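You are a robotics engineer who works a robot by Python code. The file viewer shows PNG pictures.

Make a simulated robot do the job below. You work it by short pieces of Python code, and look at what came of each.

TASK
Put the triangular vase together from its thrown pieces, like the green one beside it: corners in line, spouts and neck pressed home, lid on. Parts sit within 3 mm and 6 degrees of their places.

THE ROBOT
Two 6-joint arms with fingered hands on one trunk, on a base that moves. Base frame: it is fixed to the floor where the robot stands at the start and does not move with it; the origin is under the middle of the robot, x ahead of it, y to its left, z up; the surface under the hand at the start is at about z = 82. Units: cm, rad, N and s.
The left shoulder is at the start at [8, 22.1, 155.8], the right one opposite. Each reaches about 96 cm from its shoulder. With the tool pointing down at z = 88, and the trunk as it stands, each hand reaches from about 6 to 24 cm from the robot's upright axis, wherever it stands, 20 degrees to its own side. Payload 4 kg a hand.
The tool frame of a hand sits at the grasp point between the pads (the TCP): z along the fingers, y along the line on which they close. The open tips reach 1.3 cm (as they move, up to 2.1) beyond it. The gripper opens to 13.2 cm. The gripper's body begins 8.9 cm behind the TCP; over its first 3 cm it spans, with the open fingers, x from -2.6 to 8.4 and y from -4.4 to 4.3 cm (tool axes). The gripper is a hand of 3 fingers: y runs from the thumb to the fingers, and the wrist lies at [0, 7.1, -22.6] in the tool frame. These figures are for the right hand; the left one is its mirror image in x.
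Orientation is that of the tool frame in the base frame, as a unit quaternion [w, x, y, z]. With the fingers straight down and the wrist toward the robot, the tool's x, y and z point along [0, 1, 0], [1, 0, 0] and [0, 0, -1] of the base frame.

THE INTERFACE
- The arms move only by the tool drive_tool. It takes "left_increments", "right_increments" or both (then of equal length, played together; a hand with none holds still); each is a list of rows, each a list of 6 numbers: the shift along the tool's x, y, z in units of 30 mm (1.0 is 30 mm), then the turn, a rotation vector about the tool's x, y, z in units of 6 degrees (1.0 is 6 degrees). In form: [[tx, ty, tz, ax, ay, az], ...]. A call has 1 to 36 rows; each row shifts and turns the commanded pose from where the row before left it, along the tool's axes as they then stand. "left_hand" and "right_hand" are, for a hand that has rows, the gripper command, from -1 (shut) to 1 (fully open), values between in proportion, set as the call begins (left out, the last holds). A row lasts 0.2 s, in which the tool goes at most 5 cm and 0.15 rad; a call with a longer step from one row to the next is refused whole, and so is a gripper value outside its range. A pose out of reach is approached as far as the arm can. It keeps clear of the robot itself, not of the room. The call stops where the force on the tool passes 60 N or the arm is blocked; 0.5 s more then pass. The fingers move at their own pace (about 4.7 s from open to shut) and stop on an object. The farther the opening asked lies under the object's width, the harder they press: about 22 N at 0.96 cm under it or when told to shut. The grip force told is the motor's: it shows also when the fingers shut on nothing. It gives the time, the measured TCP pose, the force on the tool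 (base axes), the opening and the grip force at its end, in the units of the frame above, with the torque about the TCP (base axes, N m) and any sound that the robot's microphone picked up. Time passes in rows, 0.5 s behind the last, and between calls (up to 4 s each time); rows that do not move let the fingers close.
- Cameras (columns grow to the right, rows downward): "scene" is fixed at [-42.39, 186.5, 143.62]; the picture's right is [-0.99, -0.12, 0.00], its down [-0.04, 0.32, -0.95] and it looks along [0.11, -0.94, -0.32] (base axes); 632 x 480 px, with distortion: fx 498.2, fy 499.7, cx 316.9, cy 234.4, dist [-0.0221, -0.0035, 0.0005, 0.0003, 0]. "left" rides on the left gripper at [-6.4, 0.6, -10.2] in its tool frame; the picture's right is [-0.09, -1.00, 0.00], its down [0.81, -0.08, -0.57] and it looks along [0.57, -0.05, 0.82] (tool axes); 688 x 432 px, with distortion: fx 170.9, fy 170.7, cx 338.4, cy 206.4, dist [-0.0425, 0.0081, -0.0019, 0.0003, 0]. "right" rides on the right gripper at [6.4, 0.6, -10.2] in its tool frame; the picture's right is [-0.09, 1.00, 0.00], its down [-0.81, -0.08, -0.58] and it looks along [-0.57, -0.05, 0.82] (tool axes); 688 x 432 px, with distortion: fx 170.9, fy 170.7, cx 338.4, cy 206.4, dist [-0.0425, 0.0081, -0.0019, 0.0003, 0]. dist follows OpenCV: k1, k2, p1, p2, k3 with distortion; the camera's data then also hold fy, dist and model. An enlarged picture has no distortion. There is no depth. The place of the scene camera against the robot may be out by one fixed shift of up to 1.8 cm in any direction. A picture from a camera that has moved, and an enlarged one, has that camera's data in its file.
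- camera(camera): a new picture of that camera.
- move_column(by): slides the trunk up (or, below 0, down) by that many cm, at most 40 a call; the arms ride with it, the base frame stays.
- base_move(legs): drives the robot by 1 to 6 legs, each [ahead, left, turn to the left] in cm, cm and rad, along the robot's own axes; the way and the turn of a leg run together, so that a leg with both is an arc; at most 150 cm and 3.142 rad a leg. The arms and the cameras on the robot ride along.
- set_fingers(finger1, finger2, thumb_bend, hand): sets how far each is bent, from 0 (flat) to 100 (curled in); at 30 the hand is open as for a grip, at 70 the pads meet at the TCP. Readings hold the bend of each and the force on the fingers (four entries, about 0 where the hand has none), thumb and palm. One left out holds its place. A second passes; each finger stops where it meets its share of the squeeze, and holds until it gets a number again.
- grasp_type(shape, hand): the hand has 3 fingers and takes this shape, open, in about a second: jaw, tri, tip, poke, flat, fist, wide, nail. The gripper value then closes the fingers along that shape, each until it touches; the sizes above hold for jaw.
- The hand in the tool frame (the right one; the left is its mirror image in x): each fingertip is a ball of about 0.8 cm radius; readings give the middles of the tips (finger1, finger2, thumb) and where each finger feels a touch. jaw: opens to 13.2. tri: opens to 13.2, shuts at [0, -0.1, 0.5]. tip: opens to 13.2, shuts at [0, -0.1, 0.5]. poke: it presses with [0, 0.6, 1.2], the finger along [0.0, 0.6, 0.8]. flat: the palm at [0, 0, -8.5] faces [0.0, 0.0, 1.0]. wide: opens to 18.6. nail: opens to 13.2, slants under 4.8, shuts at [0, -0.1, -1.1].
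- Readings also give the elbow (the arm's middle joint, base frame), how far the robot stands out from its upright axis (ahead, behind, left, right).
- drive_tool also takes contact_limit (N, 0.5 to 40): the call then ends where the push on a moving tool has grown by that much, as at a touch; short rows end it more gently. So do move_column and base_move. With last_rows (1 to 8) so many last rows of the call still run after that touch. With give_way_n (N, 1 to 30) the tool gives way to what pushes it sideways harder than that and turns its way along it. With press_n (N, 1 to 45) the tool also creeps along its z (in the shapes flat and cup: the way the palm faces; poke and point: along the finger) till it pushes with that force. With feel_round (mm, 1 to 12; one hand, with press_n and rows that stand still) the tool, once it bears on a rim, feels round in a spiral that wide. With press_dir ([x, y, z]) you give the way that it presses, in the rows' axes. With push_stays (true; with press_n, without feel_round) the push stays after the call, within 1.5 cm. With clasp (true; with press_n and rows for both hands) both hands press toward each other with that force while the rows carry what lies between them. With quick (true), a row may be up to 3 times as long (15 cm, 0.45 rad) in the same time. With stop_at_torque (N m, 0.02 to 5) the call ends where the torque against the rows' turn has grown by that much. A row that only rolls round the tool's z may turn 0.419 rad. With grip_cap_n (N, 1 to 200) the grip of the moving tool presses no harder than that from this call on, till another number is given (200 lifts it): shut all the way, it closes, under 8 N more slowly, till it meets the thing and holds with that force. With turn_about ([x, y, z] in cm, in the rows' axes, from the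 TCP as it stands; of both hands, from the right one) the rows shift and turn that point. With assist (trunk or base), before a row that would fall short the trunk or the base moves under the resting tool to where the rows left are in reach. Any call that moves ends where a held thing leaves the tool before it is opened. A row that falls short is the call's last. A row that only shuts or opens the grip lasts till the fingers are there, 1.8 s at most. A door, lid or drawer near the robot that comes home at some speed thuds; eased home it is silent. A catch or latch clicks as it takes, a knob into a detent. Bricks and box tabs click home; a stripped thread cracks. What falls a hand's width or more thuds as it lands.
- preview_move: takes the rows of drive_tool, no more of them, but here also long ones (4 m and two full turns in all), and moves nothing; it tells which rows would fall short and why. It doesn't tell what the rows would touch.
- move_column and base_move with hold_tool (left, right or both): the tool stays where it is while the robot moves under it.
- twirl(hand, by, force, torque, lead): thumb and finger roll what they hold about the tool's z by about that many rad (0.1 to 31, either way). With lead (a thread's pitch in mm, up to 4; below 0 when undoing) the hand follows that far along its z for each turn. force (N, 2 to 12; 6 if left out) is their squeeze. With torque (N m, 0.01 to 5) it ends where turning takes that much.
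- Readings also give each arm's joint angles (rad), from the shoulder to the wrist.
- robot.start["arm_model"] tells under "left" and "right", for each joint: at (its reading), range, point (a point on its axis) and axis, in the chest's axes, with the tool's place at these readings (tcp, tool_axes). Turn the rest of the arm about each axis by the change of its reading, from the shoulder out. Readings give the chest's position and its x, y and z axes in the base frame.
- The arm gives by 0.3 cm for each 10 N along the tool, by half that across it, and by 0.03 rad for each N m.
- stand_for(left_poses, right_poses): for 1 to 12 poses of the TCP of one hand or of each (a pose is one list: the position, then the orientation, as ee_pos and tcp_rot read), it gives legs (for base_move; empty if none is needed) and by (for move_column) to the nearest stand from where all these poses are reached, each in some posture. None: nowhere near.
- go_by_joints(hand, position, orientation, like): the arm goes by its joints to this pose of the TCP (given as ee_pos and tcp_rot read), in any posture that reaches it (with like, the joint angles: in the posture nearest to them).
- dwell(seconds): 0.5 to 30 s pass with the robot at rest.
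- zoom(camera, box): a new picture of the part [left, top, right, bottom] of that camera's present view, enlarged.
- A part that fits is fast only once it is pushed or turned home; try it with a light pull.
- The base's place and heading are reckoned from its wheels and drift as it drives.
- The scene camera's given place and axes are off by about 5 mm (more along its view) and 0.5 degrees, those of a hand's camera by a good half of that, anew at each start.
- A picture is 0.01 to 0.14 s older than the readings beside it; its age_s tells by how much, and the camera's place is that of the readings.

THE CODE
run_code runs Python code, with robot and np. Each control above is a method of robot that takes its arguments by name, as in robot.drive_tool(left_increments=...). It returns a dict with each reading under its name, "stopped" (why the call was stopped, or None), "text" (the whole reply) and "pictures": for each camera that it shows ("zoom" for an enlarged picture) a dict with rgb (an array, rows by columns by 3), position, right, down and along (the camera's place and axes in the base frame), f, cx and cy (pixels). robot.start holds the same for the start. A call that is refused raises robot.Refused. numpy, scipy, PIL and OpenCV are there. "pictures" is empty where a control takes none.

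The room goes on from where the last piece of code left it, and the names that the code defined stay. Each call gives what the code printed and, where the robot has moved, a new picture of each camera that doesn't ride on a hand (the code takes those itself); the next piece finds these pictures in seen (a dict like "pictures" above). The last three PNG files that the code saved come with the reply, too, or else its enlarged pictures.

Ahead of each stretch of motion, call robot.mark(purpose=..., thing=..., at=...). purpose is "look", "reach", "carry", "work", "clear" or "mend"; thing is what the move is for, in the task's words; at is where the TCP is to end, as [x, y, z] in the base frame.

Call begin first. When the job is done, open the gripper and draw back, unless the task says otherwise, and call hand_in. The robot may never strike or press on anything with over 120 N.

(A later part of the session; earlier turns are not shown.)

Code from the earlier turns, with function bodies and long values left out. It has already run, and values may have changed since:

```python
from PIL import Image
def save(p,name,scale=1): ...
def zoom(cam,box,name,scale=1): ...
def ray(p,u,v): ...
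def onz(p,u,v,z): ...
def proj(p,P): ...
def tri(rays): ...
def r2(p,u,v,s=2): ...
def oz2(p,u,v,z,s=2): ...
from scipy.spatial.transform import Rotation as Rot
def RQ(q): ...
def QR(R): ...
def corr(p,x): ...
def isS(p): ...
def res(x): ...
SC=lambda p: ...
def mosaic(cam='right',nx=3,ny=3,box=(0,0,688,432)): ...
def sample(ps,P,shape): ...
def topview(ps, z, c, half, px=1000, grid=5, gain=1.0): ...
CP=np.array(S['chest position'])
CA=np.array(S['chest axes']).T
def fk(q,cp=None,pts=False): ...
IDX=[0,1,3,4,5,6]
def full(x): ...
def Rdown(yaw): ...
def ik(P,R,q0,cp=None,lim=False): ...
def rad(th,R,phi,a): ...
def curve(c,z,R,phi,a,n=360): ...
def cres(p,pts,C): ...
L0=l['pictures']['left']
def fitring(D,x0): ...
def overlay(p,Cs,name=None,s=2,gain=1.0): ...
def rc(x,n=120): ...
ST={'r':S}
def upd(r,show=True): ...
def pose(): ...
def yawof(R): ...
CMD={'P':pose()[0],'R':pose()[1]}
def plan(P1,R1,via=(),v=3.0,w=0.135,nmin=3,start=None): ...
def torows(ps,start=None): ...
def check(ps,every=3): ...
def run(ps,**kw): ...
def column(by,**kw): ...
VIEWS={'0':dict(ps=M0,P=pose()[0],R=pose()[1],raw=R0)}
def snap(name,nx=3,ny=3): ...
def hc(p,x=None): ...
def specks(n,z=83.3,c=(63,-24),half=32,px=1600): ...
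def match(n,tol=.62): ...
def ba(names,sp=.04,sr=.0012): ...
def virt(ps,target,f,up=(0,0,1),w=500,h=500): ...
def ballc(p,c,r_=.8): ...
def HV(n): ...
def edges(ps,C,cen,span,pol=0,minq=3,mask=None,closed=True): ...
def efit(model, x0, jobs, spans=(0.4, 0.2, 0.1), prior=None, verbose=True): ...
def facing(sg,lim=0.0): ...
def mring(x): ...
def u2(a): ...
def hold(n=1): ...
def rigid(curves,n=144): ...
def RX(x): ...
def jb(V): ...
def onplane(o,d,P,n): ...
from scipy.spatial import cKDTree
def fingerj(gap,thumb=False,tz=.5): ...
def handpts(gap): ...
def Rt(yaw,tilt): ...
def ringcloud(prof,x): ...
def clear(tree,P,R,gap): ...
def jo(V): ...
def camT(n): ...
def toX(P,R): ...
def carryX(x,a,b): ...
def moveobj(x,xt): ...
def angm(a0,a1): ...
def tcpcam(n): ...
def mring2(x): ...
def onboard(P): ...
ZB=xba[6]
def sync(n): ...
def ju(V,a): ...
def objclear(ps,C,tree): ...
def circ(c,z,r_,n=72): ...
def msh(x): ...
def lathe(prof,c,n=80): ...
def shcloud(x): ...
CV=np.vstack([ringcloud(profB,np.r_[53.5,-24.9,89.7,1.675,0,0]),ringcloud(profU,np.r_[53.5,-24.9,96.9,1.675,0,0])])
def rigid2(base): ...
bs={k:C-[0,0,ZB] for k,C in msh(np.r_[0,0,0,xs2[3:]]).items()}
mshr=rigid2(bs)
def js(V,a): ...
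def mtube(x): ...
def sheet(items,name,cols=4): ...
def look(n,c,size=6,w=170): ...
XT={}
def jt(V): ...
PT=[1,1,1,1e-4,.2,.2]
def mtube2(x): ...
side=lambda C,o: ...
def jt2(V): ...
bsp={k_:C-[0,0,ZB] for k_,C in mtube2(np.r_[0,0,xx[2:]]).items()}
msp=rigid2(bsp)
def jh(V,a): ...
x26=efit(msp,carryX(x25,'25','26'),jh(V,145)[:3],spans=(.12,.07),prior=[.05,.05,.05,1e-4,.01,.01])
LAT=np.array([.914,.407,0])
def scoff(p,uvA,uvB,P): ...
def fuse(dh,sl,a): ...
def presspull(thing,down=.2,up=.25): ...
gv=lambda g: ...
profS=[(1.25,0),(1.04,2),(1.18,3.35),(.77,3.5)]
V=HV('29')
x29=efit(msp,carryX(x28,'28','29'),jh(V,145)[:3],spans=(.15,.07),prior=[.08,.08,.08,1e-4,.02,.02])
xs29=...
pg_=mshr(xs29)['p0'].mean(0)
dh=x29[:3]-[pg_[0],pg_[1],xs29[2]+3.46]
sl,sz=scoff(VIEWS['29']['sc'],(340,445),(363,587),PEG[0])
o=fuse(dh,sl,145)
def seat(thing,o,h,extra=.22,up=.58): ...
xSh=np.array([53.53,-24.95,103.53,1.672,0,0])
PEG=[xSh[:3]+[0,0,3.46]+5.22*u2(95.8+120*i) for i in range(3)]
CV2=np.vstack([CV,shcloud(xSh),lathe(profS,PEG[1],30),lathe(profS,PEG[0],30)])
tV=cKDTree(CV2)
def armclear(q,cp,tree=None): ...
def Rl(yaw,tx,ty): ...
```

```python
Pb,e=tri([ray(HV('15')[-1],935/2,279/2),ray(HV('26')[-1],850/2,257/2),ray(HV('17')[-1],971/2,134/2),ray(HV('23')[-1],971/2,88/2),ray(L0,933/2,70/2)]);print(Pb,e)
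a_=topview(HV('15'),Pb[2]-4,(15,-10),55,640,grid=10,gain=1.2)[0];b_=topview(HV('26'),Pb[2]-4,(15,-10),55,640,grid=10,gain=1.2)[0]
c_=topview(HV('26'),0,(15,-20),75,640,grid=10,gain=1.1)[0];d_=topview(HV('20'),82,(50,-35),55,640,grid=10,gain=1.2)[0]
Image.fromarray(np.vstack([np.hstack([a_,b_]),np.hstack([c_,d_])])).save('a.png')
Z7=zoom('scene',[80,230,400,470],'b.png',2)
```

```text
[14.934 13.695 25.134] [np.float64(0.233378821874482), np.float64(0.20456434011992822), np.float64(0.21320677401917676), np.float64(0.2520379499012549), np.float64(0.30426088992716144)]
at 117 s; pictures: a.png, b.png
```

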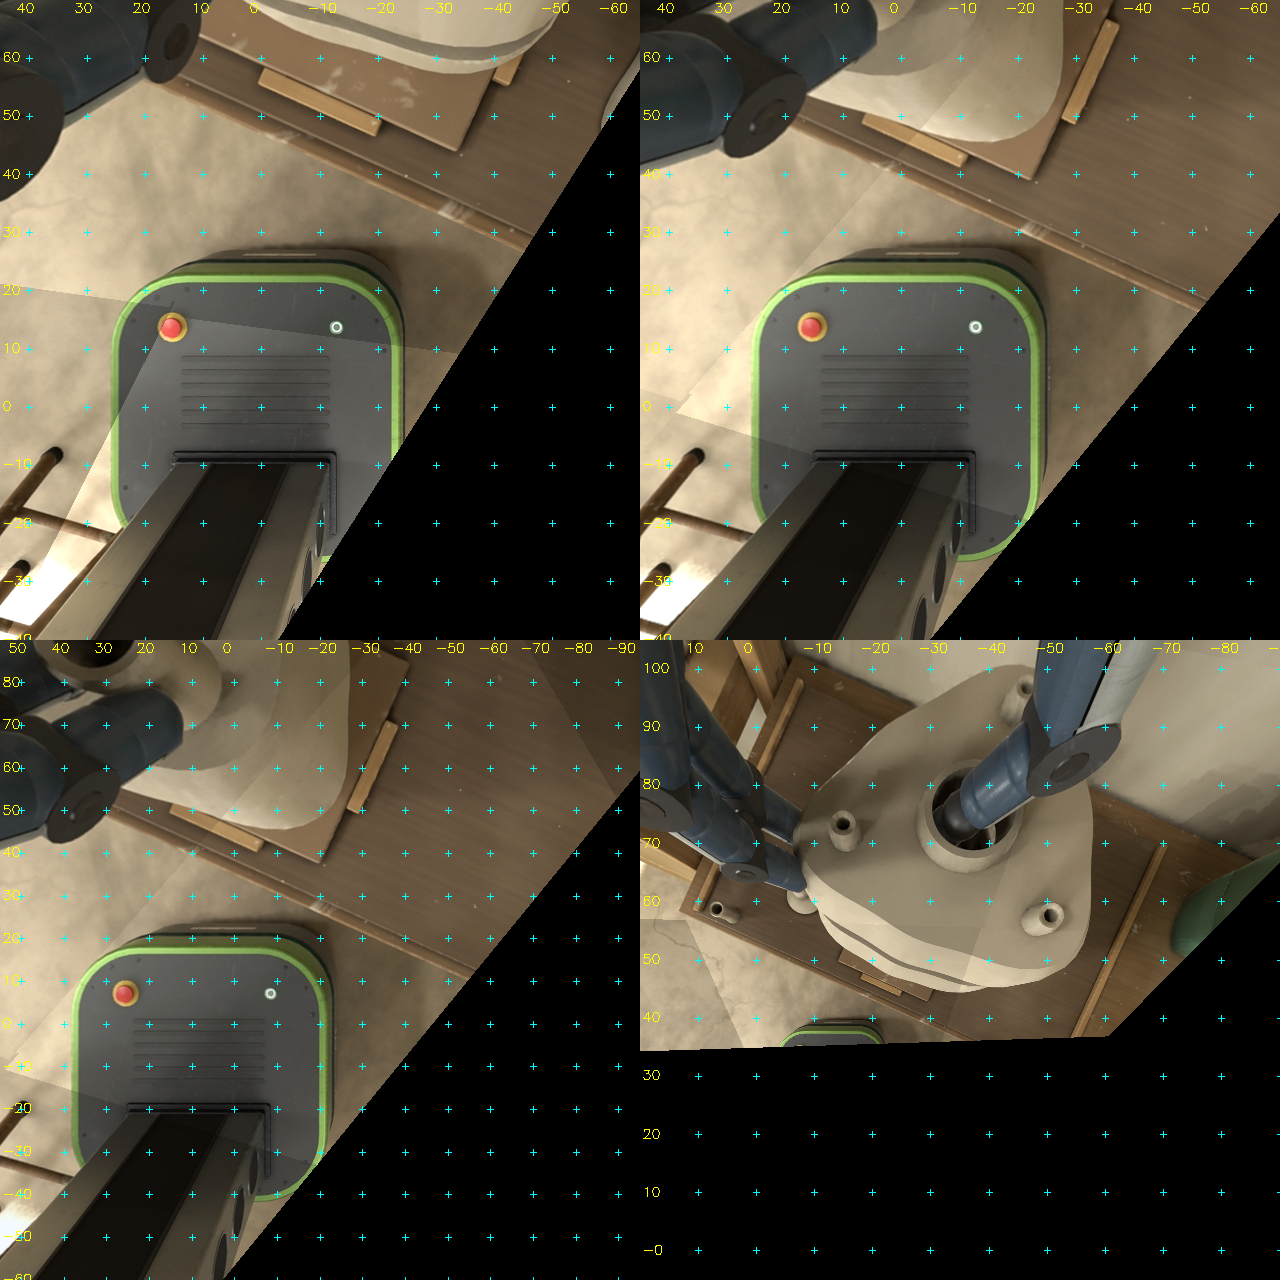

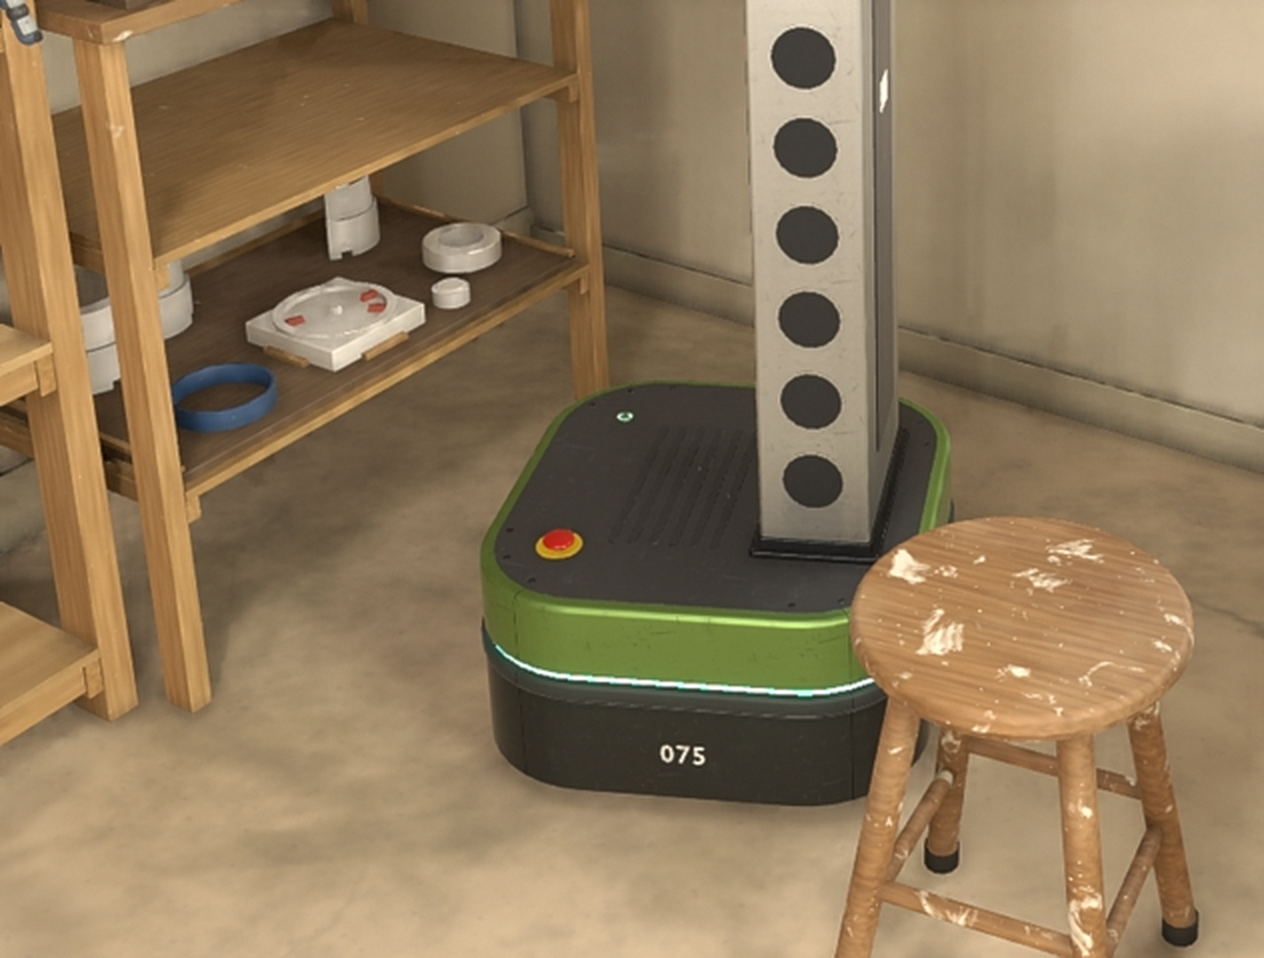

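```python
print('wall',oz2(SC(Z7),1264,470,0),oz2(SC(Z7),900,375,0),'stool leg',oz2(SC(Z7),942,868,0),'table leg',oz2(SC(Z7),195,710,0))
CA0=CA.copy()
def setbase(bx,by,th,dz):
    global CA
    Rz=Rot.from_rotvec([0,0,np.radians(th)]).as_matrix();CA=Rz@CA0;return np.array([bx,by,dz])+Rz@CP
tV3=cKDTree(np.vstack([CV2[::3],lathe(profS,PEG[2],30)]));tV2=cKDTree(CV2[::3])
def best(P,cpf,yaws,dzs,tree,tys=(0,),show=1):
    out=[]
    for dz in dzs:
        cp=cpf(dz)
        for yw in yaws:
          for ty in tys:
            q,e=ik(np.array(P,float),Rl(yw,0,ty),[.2,.5,0,1.,-.3,-1.,-2.5],cp)
            if e<.02 and q[3]>.55 and q[6]>-2.93 and -1.95<q[5]<-.3: c_=armclear(q,cp,tree);out.append((c_.min(),yw,ty,dz,q[IDX].round(2),c_))
    out.sort(key=lambda a:-a[0]);return out[:show]
for b in ((3,-14,12),(2,-20,15),(3,-18,25),(-1,-25,20)):
    cpf=lambda dz:setbase(*b,dz)
    lw=np.r_[b[:2],0]+Rot.from_rotvec([0,0,np.radians(b[2])]).apply([64,40,0]);print(b,'base a',b[0]*.914-b[1]*.407,'left wrist a',lw@[.914,-.407,0])
    for a in best([77.15,-40.8,85.85],cpf,(130,145,160,170),(-4,-8),tV2,(0,10),2): print('  sp3',*a)
    for a in best([65.2,-33.7,87.9],cpf,(150,160,170,175,180),(-4,),tV3,(0,10,15),3): print('  neck',*a)
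    for a in best([60.1,-9.1,86.7],cpf,(80,95,110),(-4,),tV3): print('  lid',*a)
    for a in best([53.5,-25,117.5],cpf,(140,155,170),(-4,),tV3,show=3): print('  top',*a)
CA=CA0.copy()
```

```text
wall [-63.769 -54.803   0.   ] [-10.137 -75.47    0.   ] stool leg [-27.704  26.465   0.   ] table leg [58.663 12.114  0.   ]
(3, -14, 12) base a 8.44 left wrist a 36.71654397386007
  sp3 6.4 160 10 -4 [ 0.36  0.55  0.72  0.01 -0.55 -2.89] [ 6.4  7.  10.3 10.4 11.6 19.3]
  sp3 5.2 160 10 -8 [ 0.36  0.49  0.94  0.01 -0.72 -2.88] [ 5.2  5.8  8.5 10.4 11.6 19.3]
  neck 1.5 160 15 -4 [ 0.28  0.09  1.44  0.02 -0.79 -2.78] [ 8.   3.  18.9  1.5  2.5  8.5]
  neck 0.3 160 10 -4 [ 0.24  0.11  1.43 -0.11 -0.83 -2.71] [ 7.1  1.8 18.4  0.3  1.1  7.8]
  neck 0.1 150 15 -4 [ 0.24  0.08  1.45 -0.18 -0.81 -2.48] [ 8.   1.8 19.2  0.1  1.2  7.4]
  lid 4.7 80 0 -4 [-0.4   0.6   0.67 -0.49 -1.78 -0.77] [ 5.6  5.8 12.1 11.6  4.7  5.2]
  top 14.5 170 0 -4 [-0.1   0.14  2.35 -0.32 -1.84 -2.84] [14.5 15.1 17.3 24.2 16.  15.6]
  top 14.2 155 0 -4 [-0.15  0.16  2.32 -0.51 -1.9  -2.66] [14.2 14.8 16.7 24.4 16.  15.4]
(2, -20, 15) base a 9.967999999999998 left wrist a 34.54138190684069
  sp3 8.1 160 10 -4 [ 0.31  0.52  0.76 -0.11 -0.58 -2.71] [ 8.1  8.4 11.9 10.4 11.6 19.3]
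  sp3 6.9 170 0 -4 [ 0.27  0.56  0.71 -0.19 -0.59 -2.85] [ 6.9  7.2 11.1  9.2 10.4 19.2]
  neck 3.0 170 15 -4 [ 0.24  0.11  1.42  0.1  -0.79 -2.89] [ 9.5  4.6 19.8  3.   3.5  9.3]
  neck 1.6 170 10 -4 [ 0.19  0.12  1.42 -0.03 -0.82 -2.82] [ 8.6  3.2 19.3  1.6  2.2  8.6]
  neck 1.5 160 15 -4 [ 0.2   0.09  1.44 -0.1  -0.8  -2.59] [ 9.4  3.3 20.2  1.5  2.5  8.5]
  lid 1.9 110 0 -4 [-0.45  0.61  0.65 -0.64 -1.56 -1.1 ] [ 6.3  5.8 12.3 10.1  4.7  1.9]
  top 14.4 170 0 -4 [-0.2   0.18  2.29 -0.41 -1.85 -2.75] [14.4 15.  17.2 24.2 16.  15.6]
  top 13.9 155 0 -4 [-0.24  0.21  2.25 -0.58 -1.93 -2.57] [13.9 14.6 16.5 24.4 16.  15.4]
(3, -18, 25) base a 10.068 left wrist a 21.869405406477508
  sp3 5.7 160 10 -4 [ 0.59  0.38  1.    0.01 -0.66 -2.88] [ 5.7  6.3  9.  10.4 11.6 19.3]
  sp3 4.6 160 10 -8 [ 0.59  0.34  1.17  0.   -0.8  -2.88] [ 4.6  5.2  8.1 10.4 11.6 19.3]
  neck 1.5 160 15 -4 [ 0.5  -0.02  1.57  0.01 -0.81 -2.76] [ 8.   3.  18.9  1.5  2.5  8.5]
  neck 0.3 160 10 -4 [ 0.45 -0.01  1.57 -0.12 -0.85 -2.69] [ 7.2  1.8 18.4  0.3  1.1  7.8]
  neck 0.1 150 15 -4 [ 0.45 -0.03  1.58 -0.19 -0.83 -2.46] [ 8.   1.8 19.3  0.1  1.2  7.4]
  lid 4.1 80 0 -4 [-0.22  0.46  0.9  -0.47 -1.88 -0.76] [ 4.1  4.4  9.4 11.6  4.7  5.2]
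  top 13.7 170 0 -4 [ 0.06  0.06  2.46 -0.36 -1.87 -2.81] [13.7 14.3 16.2 24.2 16.  15.6]
  top 13.2 155 0 -4 [ 0.01  0.08  2.42 -0.55 -1.95 -2.63] [13.2 13.8 15.4 24.4 16.  15.4]
(-1, -25, 20) base a 9.261 left wrist a 27.517866545764445
  sp3 9.5 160 10 -4 [ 0.33  0.59  0.65 -0.21 -0.54 -2.57] [ 9.6  9.5 13.8 10.4 11.6 19.3]
  sp3 8.4 170 0 -4 [ 0.29  0.65  0.55 -0.3  -0.54 -2.7 ] [ 8.6  8.4 13.2  9.2 10.4 19.2]
  neck 3.7 175 15 -4 [ 0.26  0.16  1.35  0.11 -0.78 -2.92] [10.6  5.5 20.6  3.7  3.8  9.7]
  neck 3.0 170 15 -4 [ 0.24  0.15  1.36  0.01 -0.78 -2.77] [10.6  4.8 20.9  3.   3.5  9.3]
  neck 2.2 175 10 -4 [ 0.21  0.17  1.35 -0.02 -0.81 -2.85] [ 9.7  4.  20.2  2.2  2.6  9. ]
  top 14.8 170 0 -4 [-0.18  0.24  2.2  -0.45 -1.84 -2.69] [14.8 15.4 17.8 24.2 16.  15.6]
  top 14.3 155 0 -4 [-0.22  0.27  2.15 -0.62 -1.93 -2.51] [14.3 15.  17.  24.4 16.  15.4]
at 117 s; pictures: none, as the robot has not moved
```

```python
P0=CMD['P'];ps=plan(P0+[0.3,-.2,5.3],CMD['R'],via=[P0+[0,0,3]],v=2.2);print([round(float(clear(tV,P,R,4.2).min()),1) for P,R in ps]);check(ps,30)
robot.mark(purpose='clear',thing='second spout',at=ps[-1][0].tolist())
run(ps);snap('30')
robot.mark(purpose='reach',thing='third spout',at=[77.15,-40.8,85.85])
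r=upd(robot.base_move(legs=[[-2.6,-21.8,float(np.radians(17))]]));print(r['robot x, y, heading'],r['left_ee_pos'],r['chest position'])
CMD['P'],CMD['R']=pose();CA=np.array(r['chest axes']).T
print(fk(r['right_joint angles'],np.array(r['chest position']))[0])
snap('31');V=HV('31')
def spoutsat(x): return [C+x[:3]+[0,0,3.46]+5.22*u2(np.degrees(x[3])+120*i) for i in (0,1) for C in (bsp['in'],)]
_=overlay(V[-1],list(mshr(xSh).values())+spoutsat(xSh)+list(mtube(XT['sp3']).values())+list(mtube(XT['neck']).values()),'a.png')
```

```text
[0.8, 1.3, 2.8, 3.3]
0 [ 53.4 -20.  109.9] 145 [-0.11  0.25  1.95 -0.37 -1.74 -2.58] 0.0 OK
3 [ 53.7 -20.2 114.5] 145 [-0.1   0.32  2.   -0.38 -1.86 -2.63] 0.0 OK
t 118.6 stop None P [ 53.58 -20.26 114.58] yaw 144.90 z [-0.113  0.07  -0.991] F [1.6, -0.4, -1.0] T [-0.03, 0.0, 0.0] gap 4.25 grip 0.0 ff [0.2, 0.0, 0.1, 0.0, 0.0, 0.0] q [-0.099, 0.298, 0.0, 2.032, -0.38, -1.862, -2.63] chest 151.86
   > right joints allow a turn about the tool's z of: [0.349, -0.349]
t 120.4 stop None P [ 57.72 -25.71 114.49] yaw 161.51 z [-0.13   0.03  -0.991] F [-1.5, -0.4, -0.3] T [-0.03, -0.02, 0.02] gap 4.25 grip 0.0 ff [0.1, 0.0, 0.1, 0.0, 0.0, 0.1] q [-0.098, 0.3, 0.0, 2.028, -0.377, -1.862, -2.63] chest 151.88
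[0.72, -21.91, 0.291] [43.6, 32.93, 90.28] [1.07, -21.16, 151.88]
[ 57.391 -25.79  114.699]
at 120 s; pictures: scene, a.png
```

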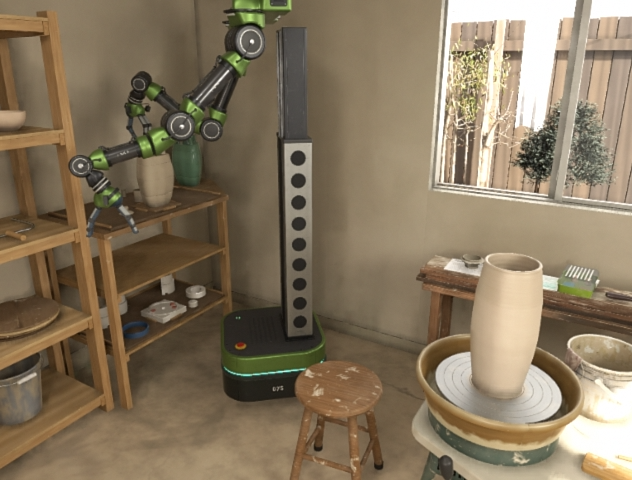

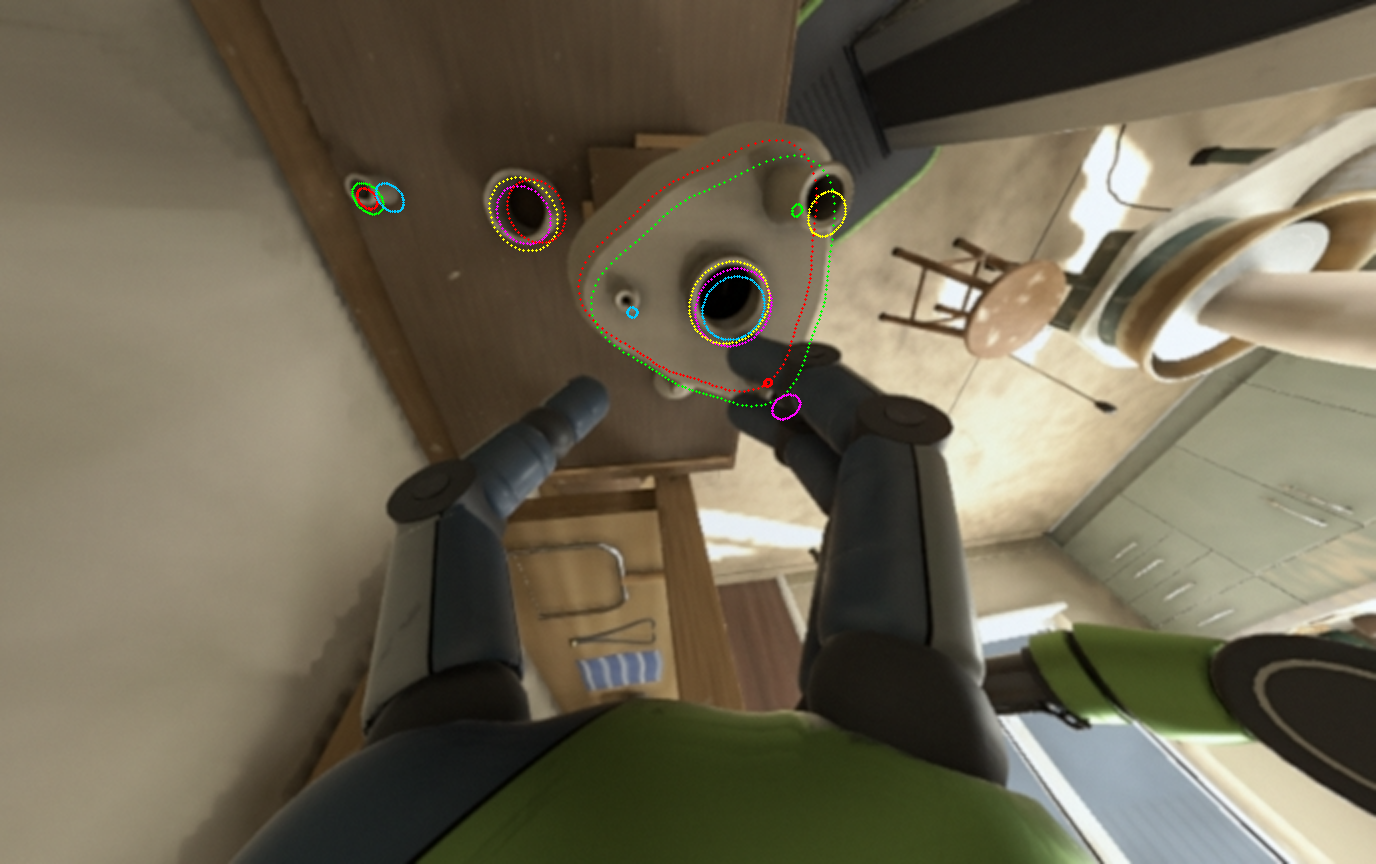

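```python
d0=oz2(V[-1],626,300,107.72)-(PEG[2]+[0,0,.73]);print(d0)
xN=efit(mshr,xSh+np.r_[d0,0,0,0],[(V,'top',0,angm(235,60)),(V,'top',0,angm(150,195)),(V,'cin',1,angm(170,30)),(V,'p2',1)],prior=[.5,.5,.1,.05,.003,.003],spans=(.3,.2,.1))
print('drift',xN-xSh)
Dz=Rot.from_rotvec([0,0,xN[3]-xSh[3]]).as_matrix()
def o2n(P): return (np.array(P,float)-xSh[:3])@Dz.T+np.r_[xN[:2],xSh[2]]
s3=efit(msp,np.r_[o2n(np.r_[XT['sp3'][:2],ZB]),0,0,0],[(V,'in',1),(V,'out',-1,facing(-1,-.1)),(V,'bot',-1,facing(1,0))],spans=(.3,.15),prior=[1,1,.01,1e-4,.001,.001])
nk=efit(mtube,np.r_[o2n(np.r_[XT['neck'][:2],0])[:2],XT['neck'][2:]],[(V,'in',1),(V,'out',-1,facing(-1,-.05))],spans=(.3,.15),prior=[1,1,.05,.1,.1,.01])
print(o2n(np.r_[XT['sp3'][:2],ZB]),o2n(np.r_[XT['neck'][:2],0]))
PEG=[np.r_[xN[:2],106.99]+5.22*u2(np.degrees(xN[3])+120*i) for i in range(3)]
profN=[(2.84,0),(2.65,2.7),(2.9,5.15),(2.3,5.3)]
CVn=o2n(CV2);tV=cKDTree(np.vstack([CVn,lathe(profN,np.r_[nk[:2],ZB])]))
cp=np.array(ST['r']['chest position'])
def pathclear(ps,tree=None):
    q=np.array(ST['r']['right_joint angles']);o=[]
    for P,R in ps: q,e=ik(P,R,q,np.array(ST['r']['chest position']));o.append(armclear(q,np.array(ST['r']['chest position']),tree))
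    return np.array(o)
for yw,tx,ty in ((162,0,0),(162,3,0),(162,3,5),(165,3,8)):
    q,e=ik(s3[:3]+[.15,0,2.5],Rl(yw,tx,ty),ST['r']['right_joint angles'],cp);print(yw,tx,ty,q,e,armclear(q,cp))
RS=Rl(162,3,5);G=s3[:3]+[0,0,2.5]-.17*u2(162);A=G+[0,0,4.5];P0=CMD['P']
ps=plan(A,RS,via=[np.r_[(P0[:2]+2*A[:2])/3,113],np.r_[A[:2],101]],v=3.6);check(ps,3);print(pathclear(ps).min(0),min(clear(tV,P,R,4.2).min() for P,R in ps))
print(robot.preview_move(right_increments=torows(ps+plan(G,RS,start=ps[-1])))['text'])
```

```text
[-0.018 -0.663  0.   ]
x [ 53.557 -25.542 103.567   1.667   0.001  -0.004]
   [('top', 68, 0.008), ('top', 13, 0.006), ('cin', 19, 0.012), ('p2', 24, 0.005)]
drift [ 0.027 -0.592  0.037 -0.005  0.001 -0.004]
x [ 77.036 -41.412  83.329  -0.      0.      0.   ]
   [('in', 48, 0.009), ('out', 28, 0.026), ('bot', 22, 0.019)]
x [ 65.285 -34.379  88.626   2.327   2.868   2.839]
   [('in', 42, 0.022), ('out', 33, 0.04)]
[ 76.96  -41.392  83.328] [ 65.189 -34.379  -0.   ]
162 0 0 [ 0.27   0.631  0.     0.58  -0.392 -0.578 -2.545] 1.8383191291518776e-14 [ 7.   7.2 11.7  8.7  9.9 12.6]
162 3 0 [ 0.263  0.577  0.     0.664 -0.436 -0.565 -2.509] 7.466836457884294e-14 [ 6.2  6.4 11.5  7.6  8.8 12.2]
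162 3 5 [ 0.296  0.547  0.     0.714 -0.285 -0.537 -2.607] 4.1767086613083374e-14 [ 7.1  7.3 12.   8.6  9.8 12.4]
165 3 8 [ 0.325  0.535  0.     0.729 -0.107 -0.509 -2.785] 4.1453529215052676e-14 [ 8.   8.2 12.5  9.6 10.4 12.8]
0 [ 58.2 -26.1 114.4] 162 [-0.09  0.31  2.   -0.37 -1.85 -2.63] 0.0 OK
3 [ 64.3 -31.  112.6] 162 [ 0.06  0.36  1.86 -0.3  -1.68 -2.7 ] 0.0 OK
6 [ 71.2 -36.6 107.3] 162 [ 0.2   0.4   1.61 -0.22 -1.39 -2.74] 0.0 OK
9 [ 75.9 -40.4  98.8] 162 [ 0.27  0.44  1.28 -0.19 -1.04 -2.74] 0.0 OK
12 [ 77.2 -41.5  90.9] 162 [ 0.3   0.48  0.98 -0.22 -0.74 -2.69] 0.0 OK
13 [ 77.2 -41.5  90.3] 162 [ 0.3   0.48  0.96 -0.22 -0.71 -2.69] 0.0 OK
[ 7.5  8.1 12.5  9.8 11.  14.1] 4.4064201459540575
every row is in reach
right fingertips at the last pose, as now bent (base frame): [[74.1, -41.8, 84.9], [74.9, -39.5, 85.1], [80.1, -42.5, 85.4]]
at 120 s; pictures: scene
```

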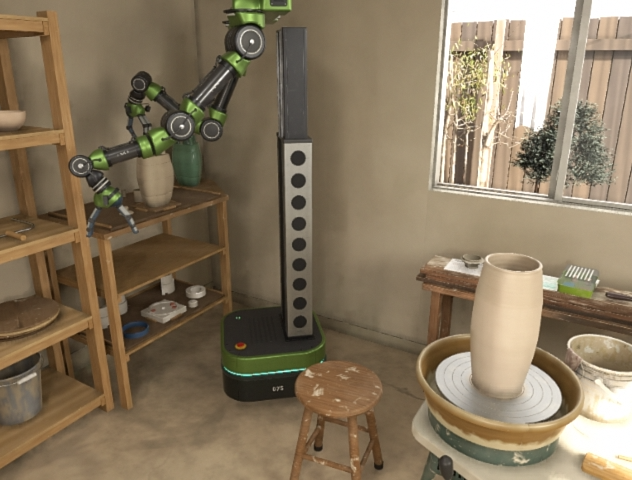

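```python
RS=Rl(162,2,0);ps=plan(A,RS,via=[np.r_[(P0[:2]+2*A[:2])/3,113],np.r_[A[:2],101]],v=3.6);assert pathclear(ps).min()>5
sync('31');ps=plan(A,RS,via=[np.r_[(P0[:2]+2*A[:2])/3,113],np.r_[A[:2],101]],v=3.6)
robot.mark(purpose='reach',thing='third spout',at=G.tolist())
r=run(ps);snap('32');V=HV('32')
xt3=efit(msp,s3,[(V,'in',1),(V,'out',-1,side),(V,'bot',-1,facing(1,0))],spans=(.3,.15,.08),prior=[1,1,.1,1e-4,.004,.004])
_=overlay(V[-1],list(msp(xt3).values()),'a.png',gain=1.1)
assert r['stopped'] is None and np.linalg.norm(xt3[:3]-s3[:3])<.35
sync('32');G=xt3[:3]+[0,0,2.5]-.27*u2(162)
run(plan(G,RS,via=[G+[0,0,3.5]],v=1.6))
r=run(hold(1),right_hand=-1);snap('33')
x33=efit(msp,xt3,jh(HV('33'),162),spans=(.35,.2,.1,.07),prior=PT)
_=overlay(look('33',x33[:3]+[0,0,2],7,340),list(msp(x33).values()),'b.png',gain=1.2)
```

```text
sync [ 0.041 -0.075  0.119]
t 124.5 stop None P [ 77.31 -41.48  90.16] yaw 162.18 z [ 0.028 -0.004 -1.   ] F [0.4, -0.2, 0.2] T [-0.01, -0.04, -0.02] gap 4.25 grip 0.0 ff [0.1, 0.1, 0.0, 0.1, 0.0, 0.0] q [0.264, 0.508, 0.0, 0.929, -0.321, -0.761, -2.642] chest 151.94
   > right joints allow a turn about the tool's z of: [1.047, -0.175]
x [ 76.832 -41.289  83.353  -0.     -0.      0.   ]
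   [('in', 42, 0.004), ('out', 7, 0.004), ('bot', 11, 0.003)]
sync [ 0.027 -0.06  -0.234]
t 125.7 stop None P [ 76.97 -41.23  85.79] yaw 162.08 z [ 0.028 -0.004 -1.   ] F [-0.6, 0.1, 0.8] T [0.0, 0.0, 0.02] gap 4.25 grip 0.0 ff [0.0, 0.0, 0.1, 0.1, 0.0, 0.0] q [0.258, 0.559, 0.0, 0.712, -0.396, -0.607, -2.545] chest 151.94
   > right joints allow a turn about the tool's z of: [0.524, -0.175]
t 127.7 stop None P [ 76.97 -41.23  85.76] yaw 162.18 z [ 0.028 -0.004 -1.   ] F [0.5, 0.5, 0.5] T [-0.01, 0.02, 0.0] gap 1.52 grip 22.0 ff [9.4, 12.1, 0.0, 0.1, 19.2, 0.1] q [0.258, 0.559, 0.0, 0.712, -0.398, -0.607, -2.543] chest 151.94
   > right_touch: [[0.74, 1.26, 0.51], [-0.92, 0.98, 0.52], [0.15, -0.72, 0.22]]
   > right joints allow a turn about the tool's z of: [0.524, -0.175]
x [ 76.876 -41.197  83.559  -0.     -0.037  -0.109]
   [('in', 46, 0.003), ('tout', 9, 0.003), ('out', 6, 0.005), ('bot', 12, 0.004)]
at 128 s; pictures: scene, a.png, b.png
```

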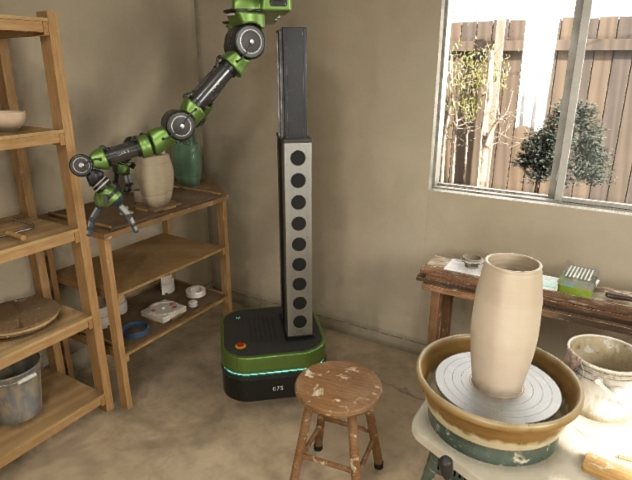

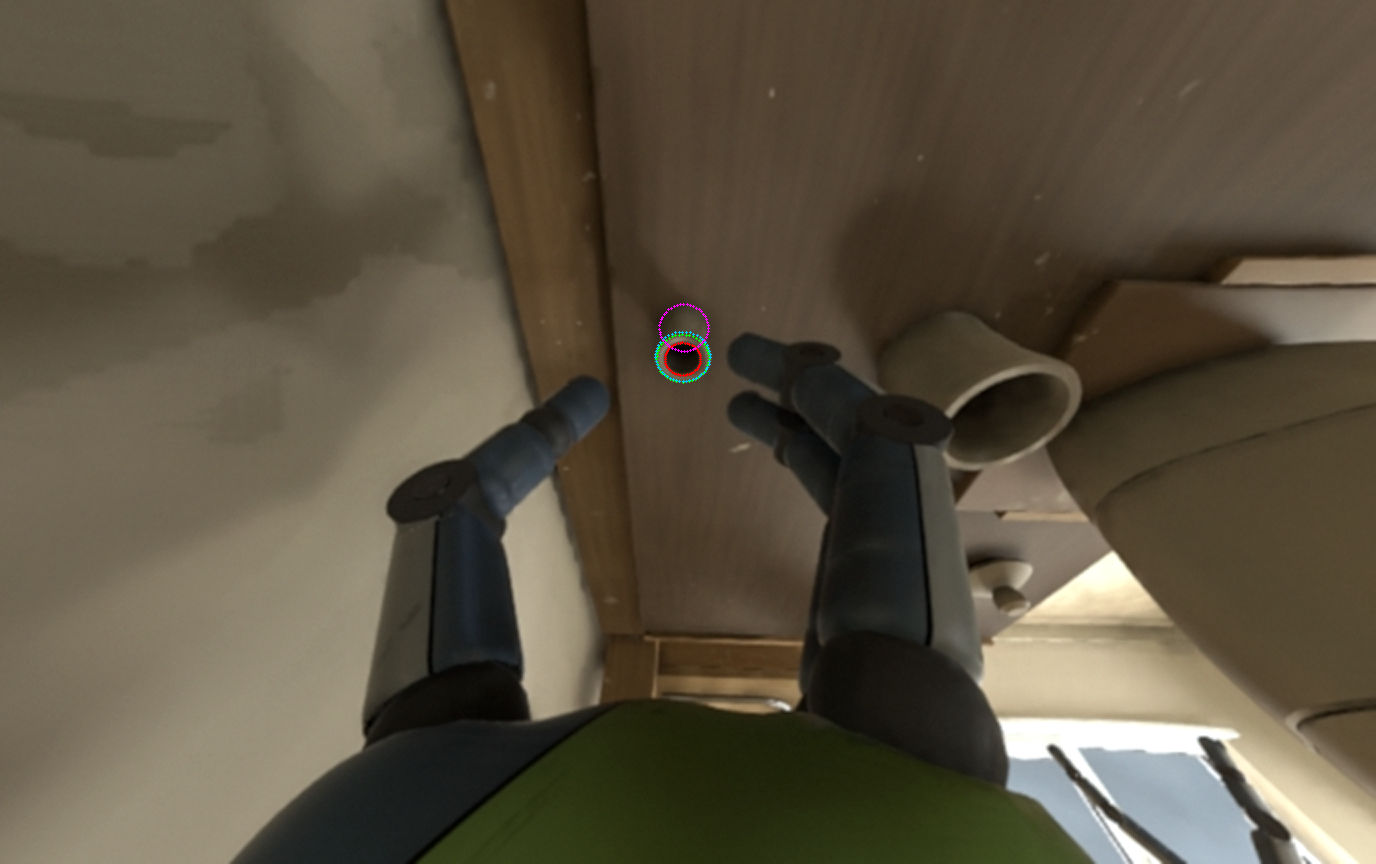

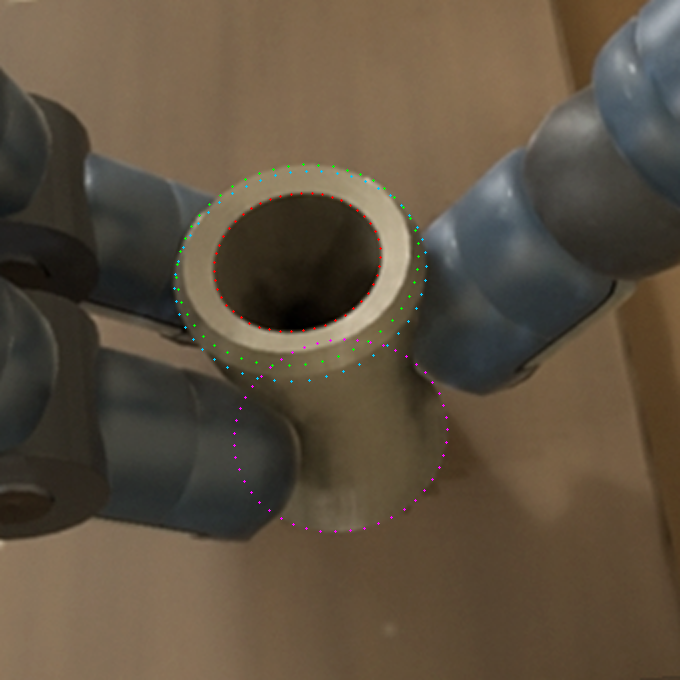

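```python
sync('33')
P1,R1=moveobj(x33,np.r_[PEG[2]+[0,0,2.0],0,0,0]);P0=CMD['P']
ps=plan(P1,R1,via=[P0+[0,0,17],P0+[-5,3,29],np.r_[(P0[:2]+3*P1[:2])/4,P1[2]+2]],v=3.6)
cl_=objclear(ps,msp(x33)['bot'],tV);ch=min(clear(tV,P,R,1.6).min() for P,R in ps);ac=pathclear(ps).min(0);print(cl_.round(1),ch,ac,clear(tV,P1-[0,0,2],R1,4.2).min(1));check(ps,30)
assert cl_.min()>1.1 and ch>1.5 and ac.min()>4
robot.mark(purpose='carry',thing='third spout',at=(P1-[0,0,2]).tolist())
run(ps);snap('34');V=HV('34')
x34=efit(msp,carryX(x33,'33','34'),jh(V,162)[:3],spans=(.15,.07),prior=[.08,.08,.08,1e-4,.02,.02]);print(carryX(x33,'33','34'))
xs34=efit(mshr,xN,[(V,'top',0,angm(235,335)),(V,'top',-1,angm(10,60)),(V,'cin',1,angm(200,300))],prior=[.5,.5,.1,.01,.003,.003],spans=(.25,.15,.1))
_=overlay(look('34',PEG[2]+[-2,0,1],15,560),list(msp(x34).values())+list(mshr(xs34).values()),'c.png')
VIEWS['34']['sc']=zoom('scene',[136,138,176,168],'b.png',2)
```

```text
sync [-0.116  0.178 -0.046]
[ 9.4  9.5  9.1  9.3 10.5 12.3 14.3 12.9 11.1  8.6  5.9  3.6  1.9  1.4  1.5] 2.409369914127136 [ 6.4  6.6 11.7  7.8  9.  11.7] [0.818 0.533 1.137]
0 [ 77.  -41.2  86.4] 162 [ 0.25  0.57  0.7  -0.41 -0.61 -2.53] 0.0 OK
14 [ 58.6 -27.8 111.2] 162 [-0.07  0.23  2.   -0.37 -1.71 -2.62] 0.0 OK
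t 131.4 stop None P [ 58.75 -28.07 111.43] yaw 161.94 z [-0.079  0.031 -0.996] F [0.1, 0.6, 0.2] T [-0.02, -0.01, 0.01] gap 1.52 grip 21.9 ff [9.0, 12.0, 0.0, 0.0, 18.8, 0.0] q [-0.058, 0.227, 0.0, 2.018, -0.365, -1.721, -2.63] chest 151.9
   > right_touch: [[0.68, 1.18, 0.45], [-0.94, 1.0, 0.43], [0.08, -0.78, 0.31]]
   > right joints allow a turn about the tool's z of: [0.698, -0.349]
x [ 58.342 -28.015 109.092  -0.001   0.01    0.006]
   [('in', 47, 0.003), ('tout', 2, 0.013), ('out', 6, 0.01)]
[ 58.321 -27.997 109.07   -0.001  -0.003  -0.002]
x [ 53.496 -25.361 103.483   1.668   0.001  -0.004]
   [('top', 38, 0.004), ('top', 0, None), ('cin', 5, 0.002)]
at 131 s; pictures: scene, c.png, b.png
```

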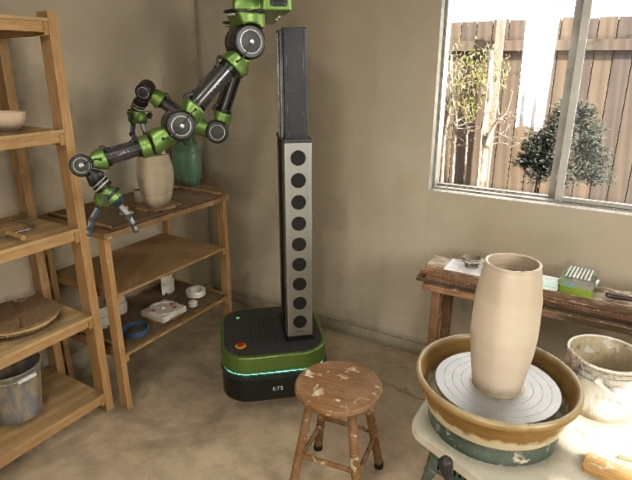

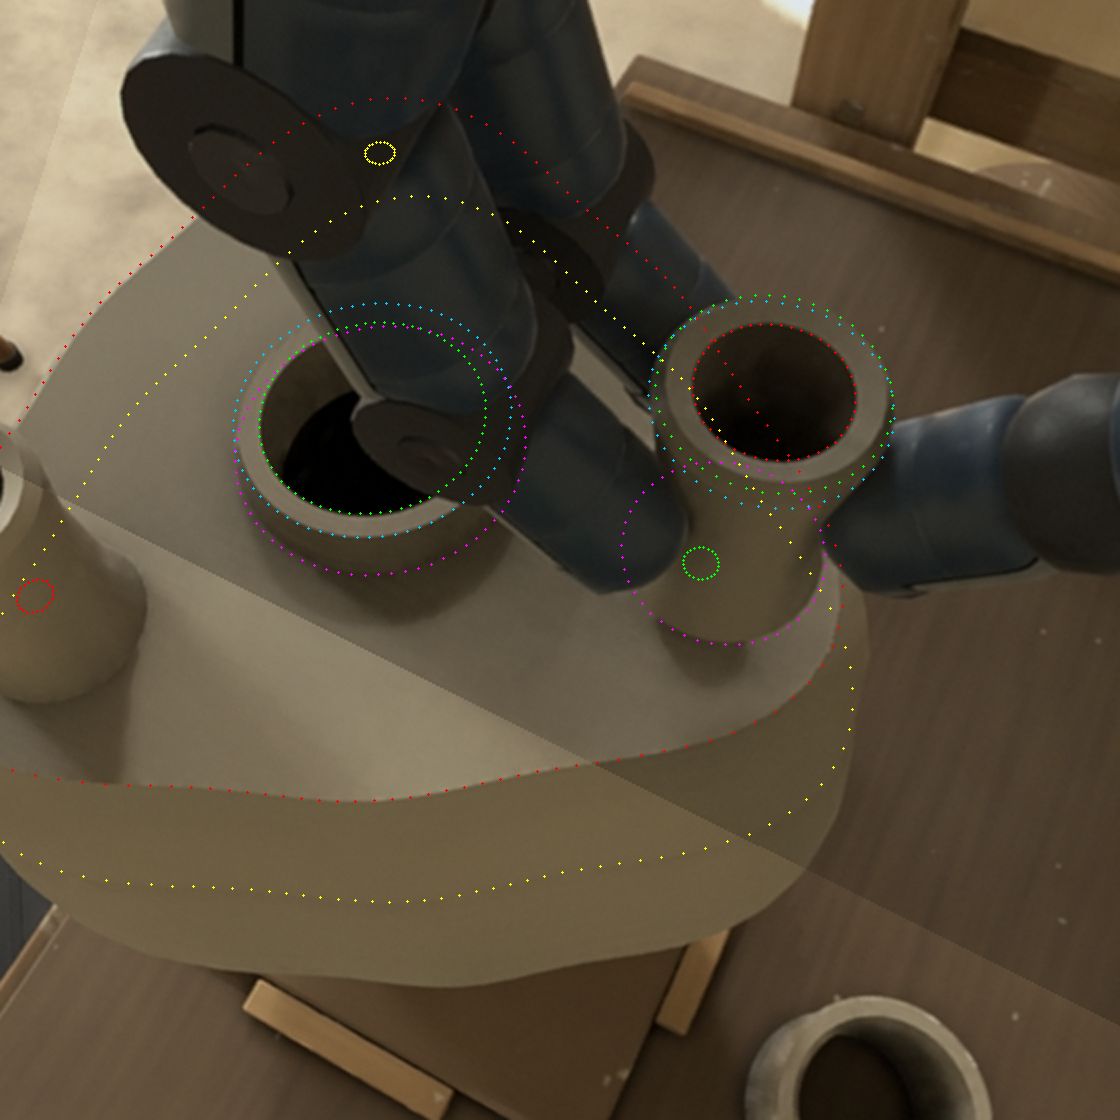

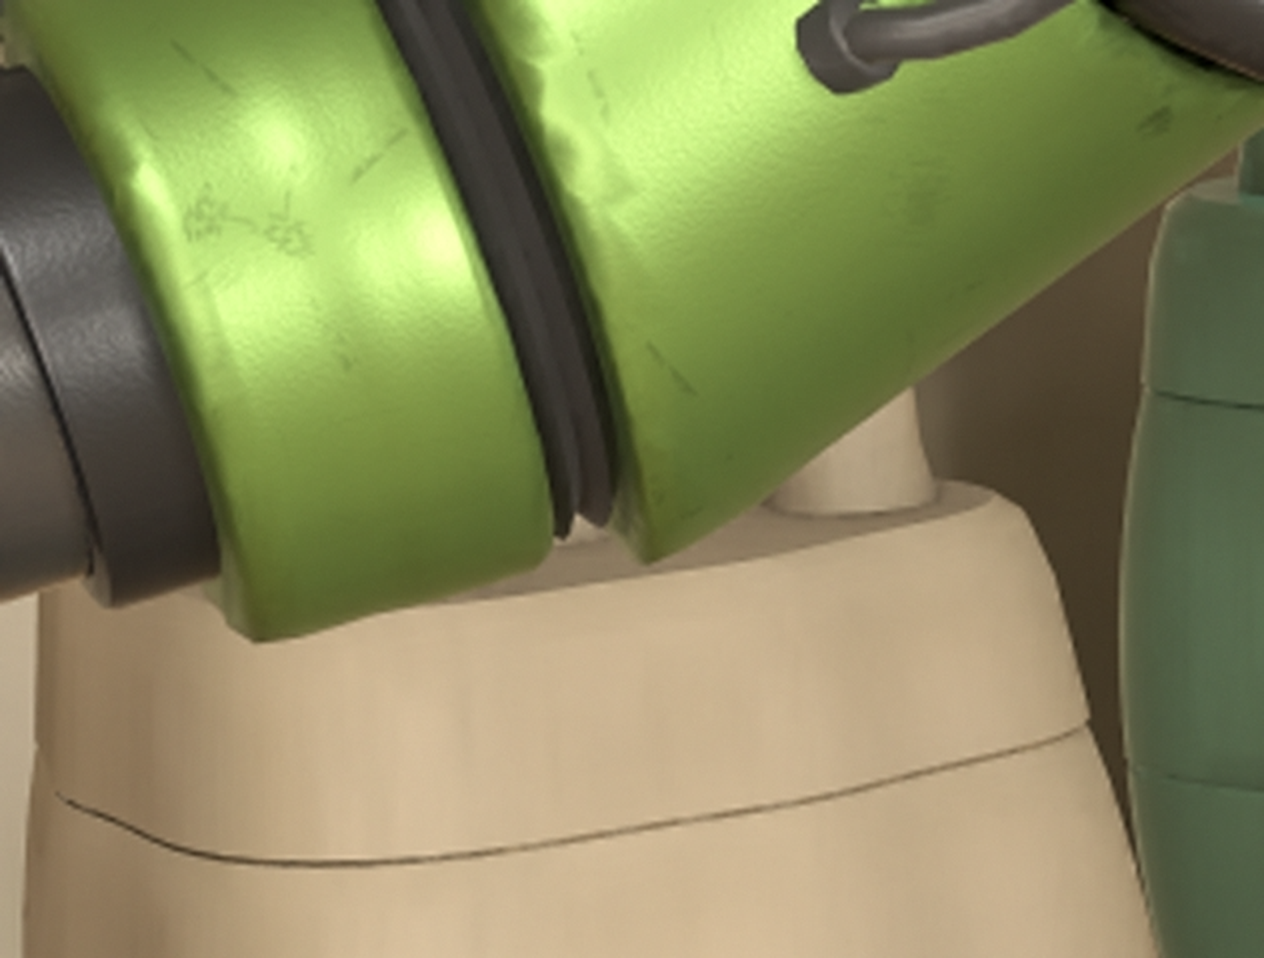

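```python
bs2=dict(bs);bs2['cout']=circ((0,0),4.28,1.95)
for i in range(3): bs2['s%d'%i]=bsp['in']+[0,0,3.46]+5.22*u2(120*i);bs2['b%d'%i]=bsp['bot']+[0,0,3.46]+5.22*u2(120*i)
mtop=rigid2(bs2)
for z_,pz in ((103.5,.3),(103.56,.01)):
    xs34=efit(mtop,np.r_[xs34[:2],z_,1.667,0,0],[(V,'top',0,angm(235,335)),(V,'top',1,angm(125,185)),(V,'cin',1,angm(125,300)),(V,'cout',-1,angm(215,300)),(V,'s1',1)],prior=[.5,.5,pz,.01,.003,.003],spans=(.15,.1))
    pg_=mtop(xs34)['b2'].mean(0);dh=x34[:3]-pg_;print(dh)
for n,xsp,i,jj in (('26',x26,1,lambda V:[(V,'top',0,angm(200,290)),(V,'top',-1,angm(20,110)),(V,'cin',1,angm(-20,120)),(V,'p0',1)]),('29',x29,0,lambda V:[(V,'top',1,angm(115,200)),(V,'cin',1,angm(90,290)),(V,'p2',1),(V,'s1',1)])):
    xx_=efit(mtop,np.r_[53.58,-24.92,103.5,1.67,0,0],jj(HV(n)),prior=[.5,.5,.3,.01,.003,.003],spans=(.25,.15,.1));d_=xsp[:3]-mtop(xx_)['b%d'%i].mean(0);print(n,d_,d_@LAT)
_=overlay(look('34',PEG[2]+[-4,0,1],19,560),[mtop(xs34)[k_] for k_ in ('top','cin','cout','s1','b1','b2')]+[circ(pg_,pg_[2],.68)],'c.png',gain=1.3)
```

```text
x [ 53.462 -25.36  103.385   1.665  -0.002  -0.001]
   [('top', 38, 0.006), ('top', 20, 0.006), ('cin', 20, 0.015), ('cout', 17, 0.017), ('s1', 48, 0.012)]
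[ 0.139 -0.486  2.237]
x [ 53.558 -25.416 103.541   1.673  -0.004  -0.007]
   [('top', 38, 0.014), ('top', 20, 0.011), ('cin', 20, 0.02), ('cout', 17, 0.052), ('s1', 48, 0.004)]
[ 0.046 -0.477  2.047]
x [ 53.594 -25.004 103.448   1.673   0.003   0.   ]
   [('top', 30, 0.006), ('top', 33, 0.008), ('cin', 26, 0.012), ('p0', 24, 0.023)]
26 [-0.168 -0.017  2.188] -0.16058171622414064
x [ 53.529 -24.913 103.484   1.673  -0.002  -0.002]
   [('top', 34, 0.005), ('cin', 13, 0.009), ('p2', 24, 0.012), ('s1', 46, 0.016)]
29 [ 0.075 -0.009  2.134] 0.06466673719324406
at 131 s; pictures: c.png
```

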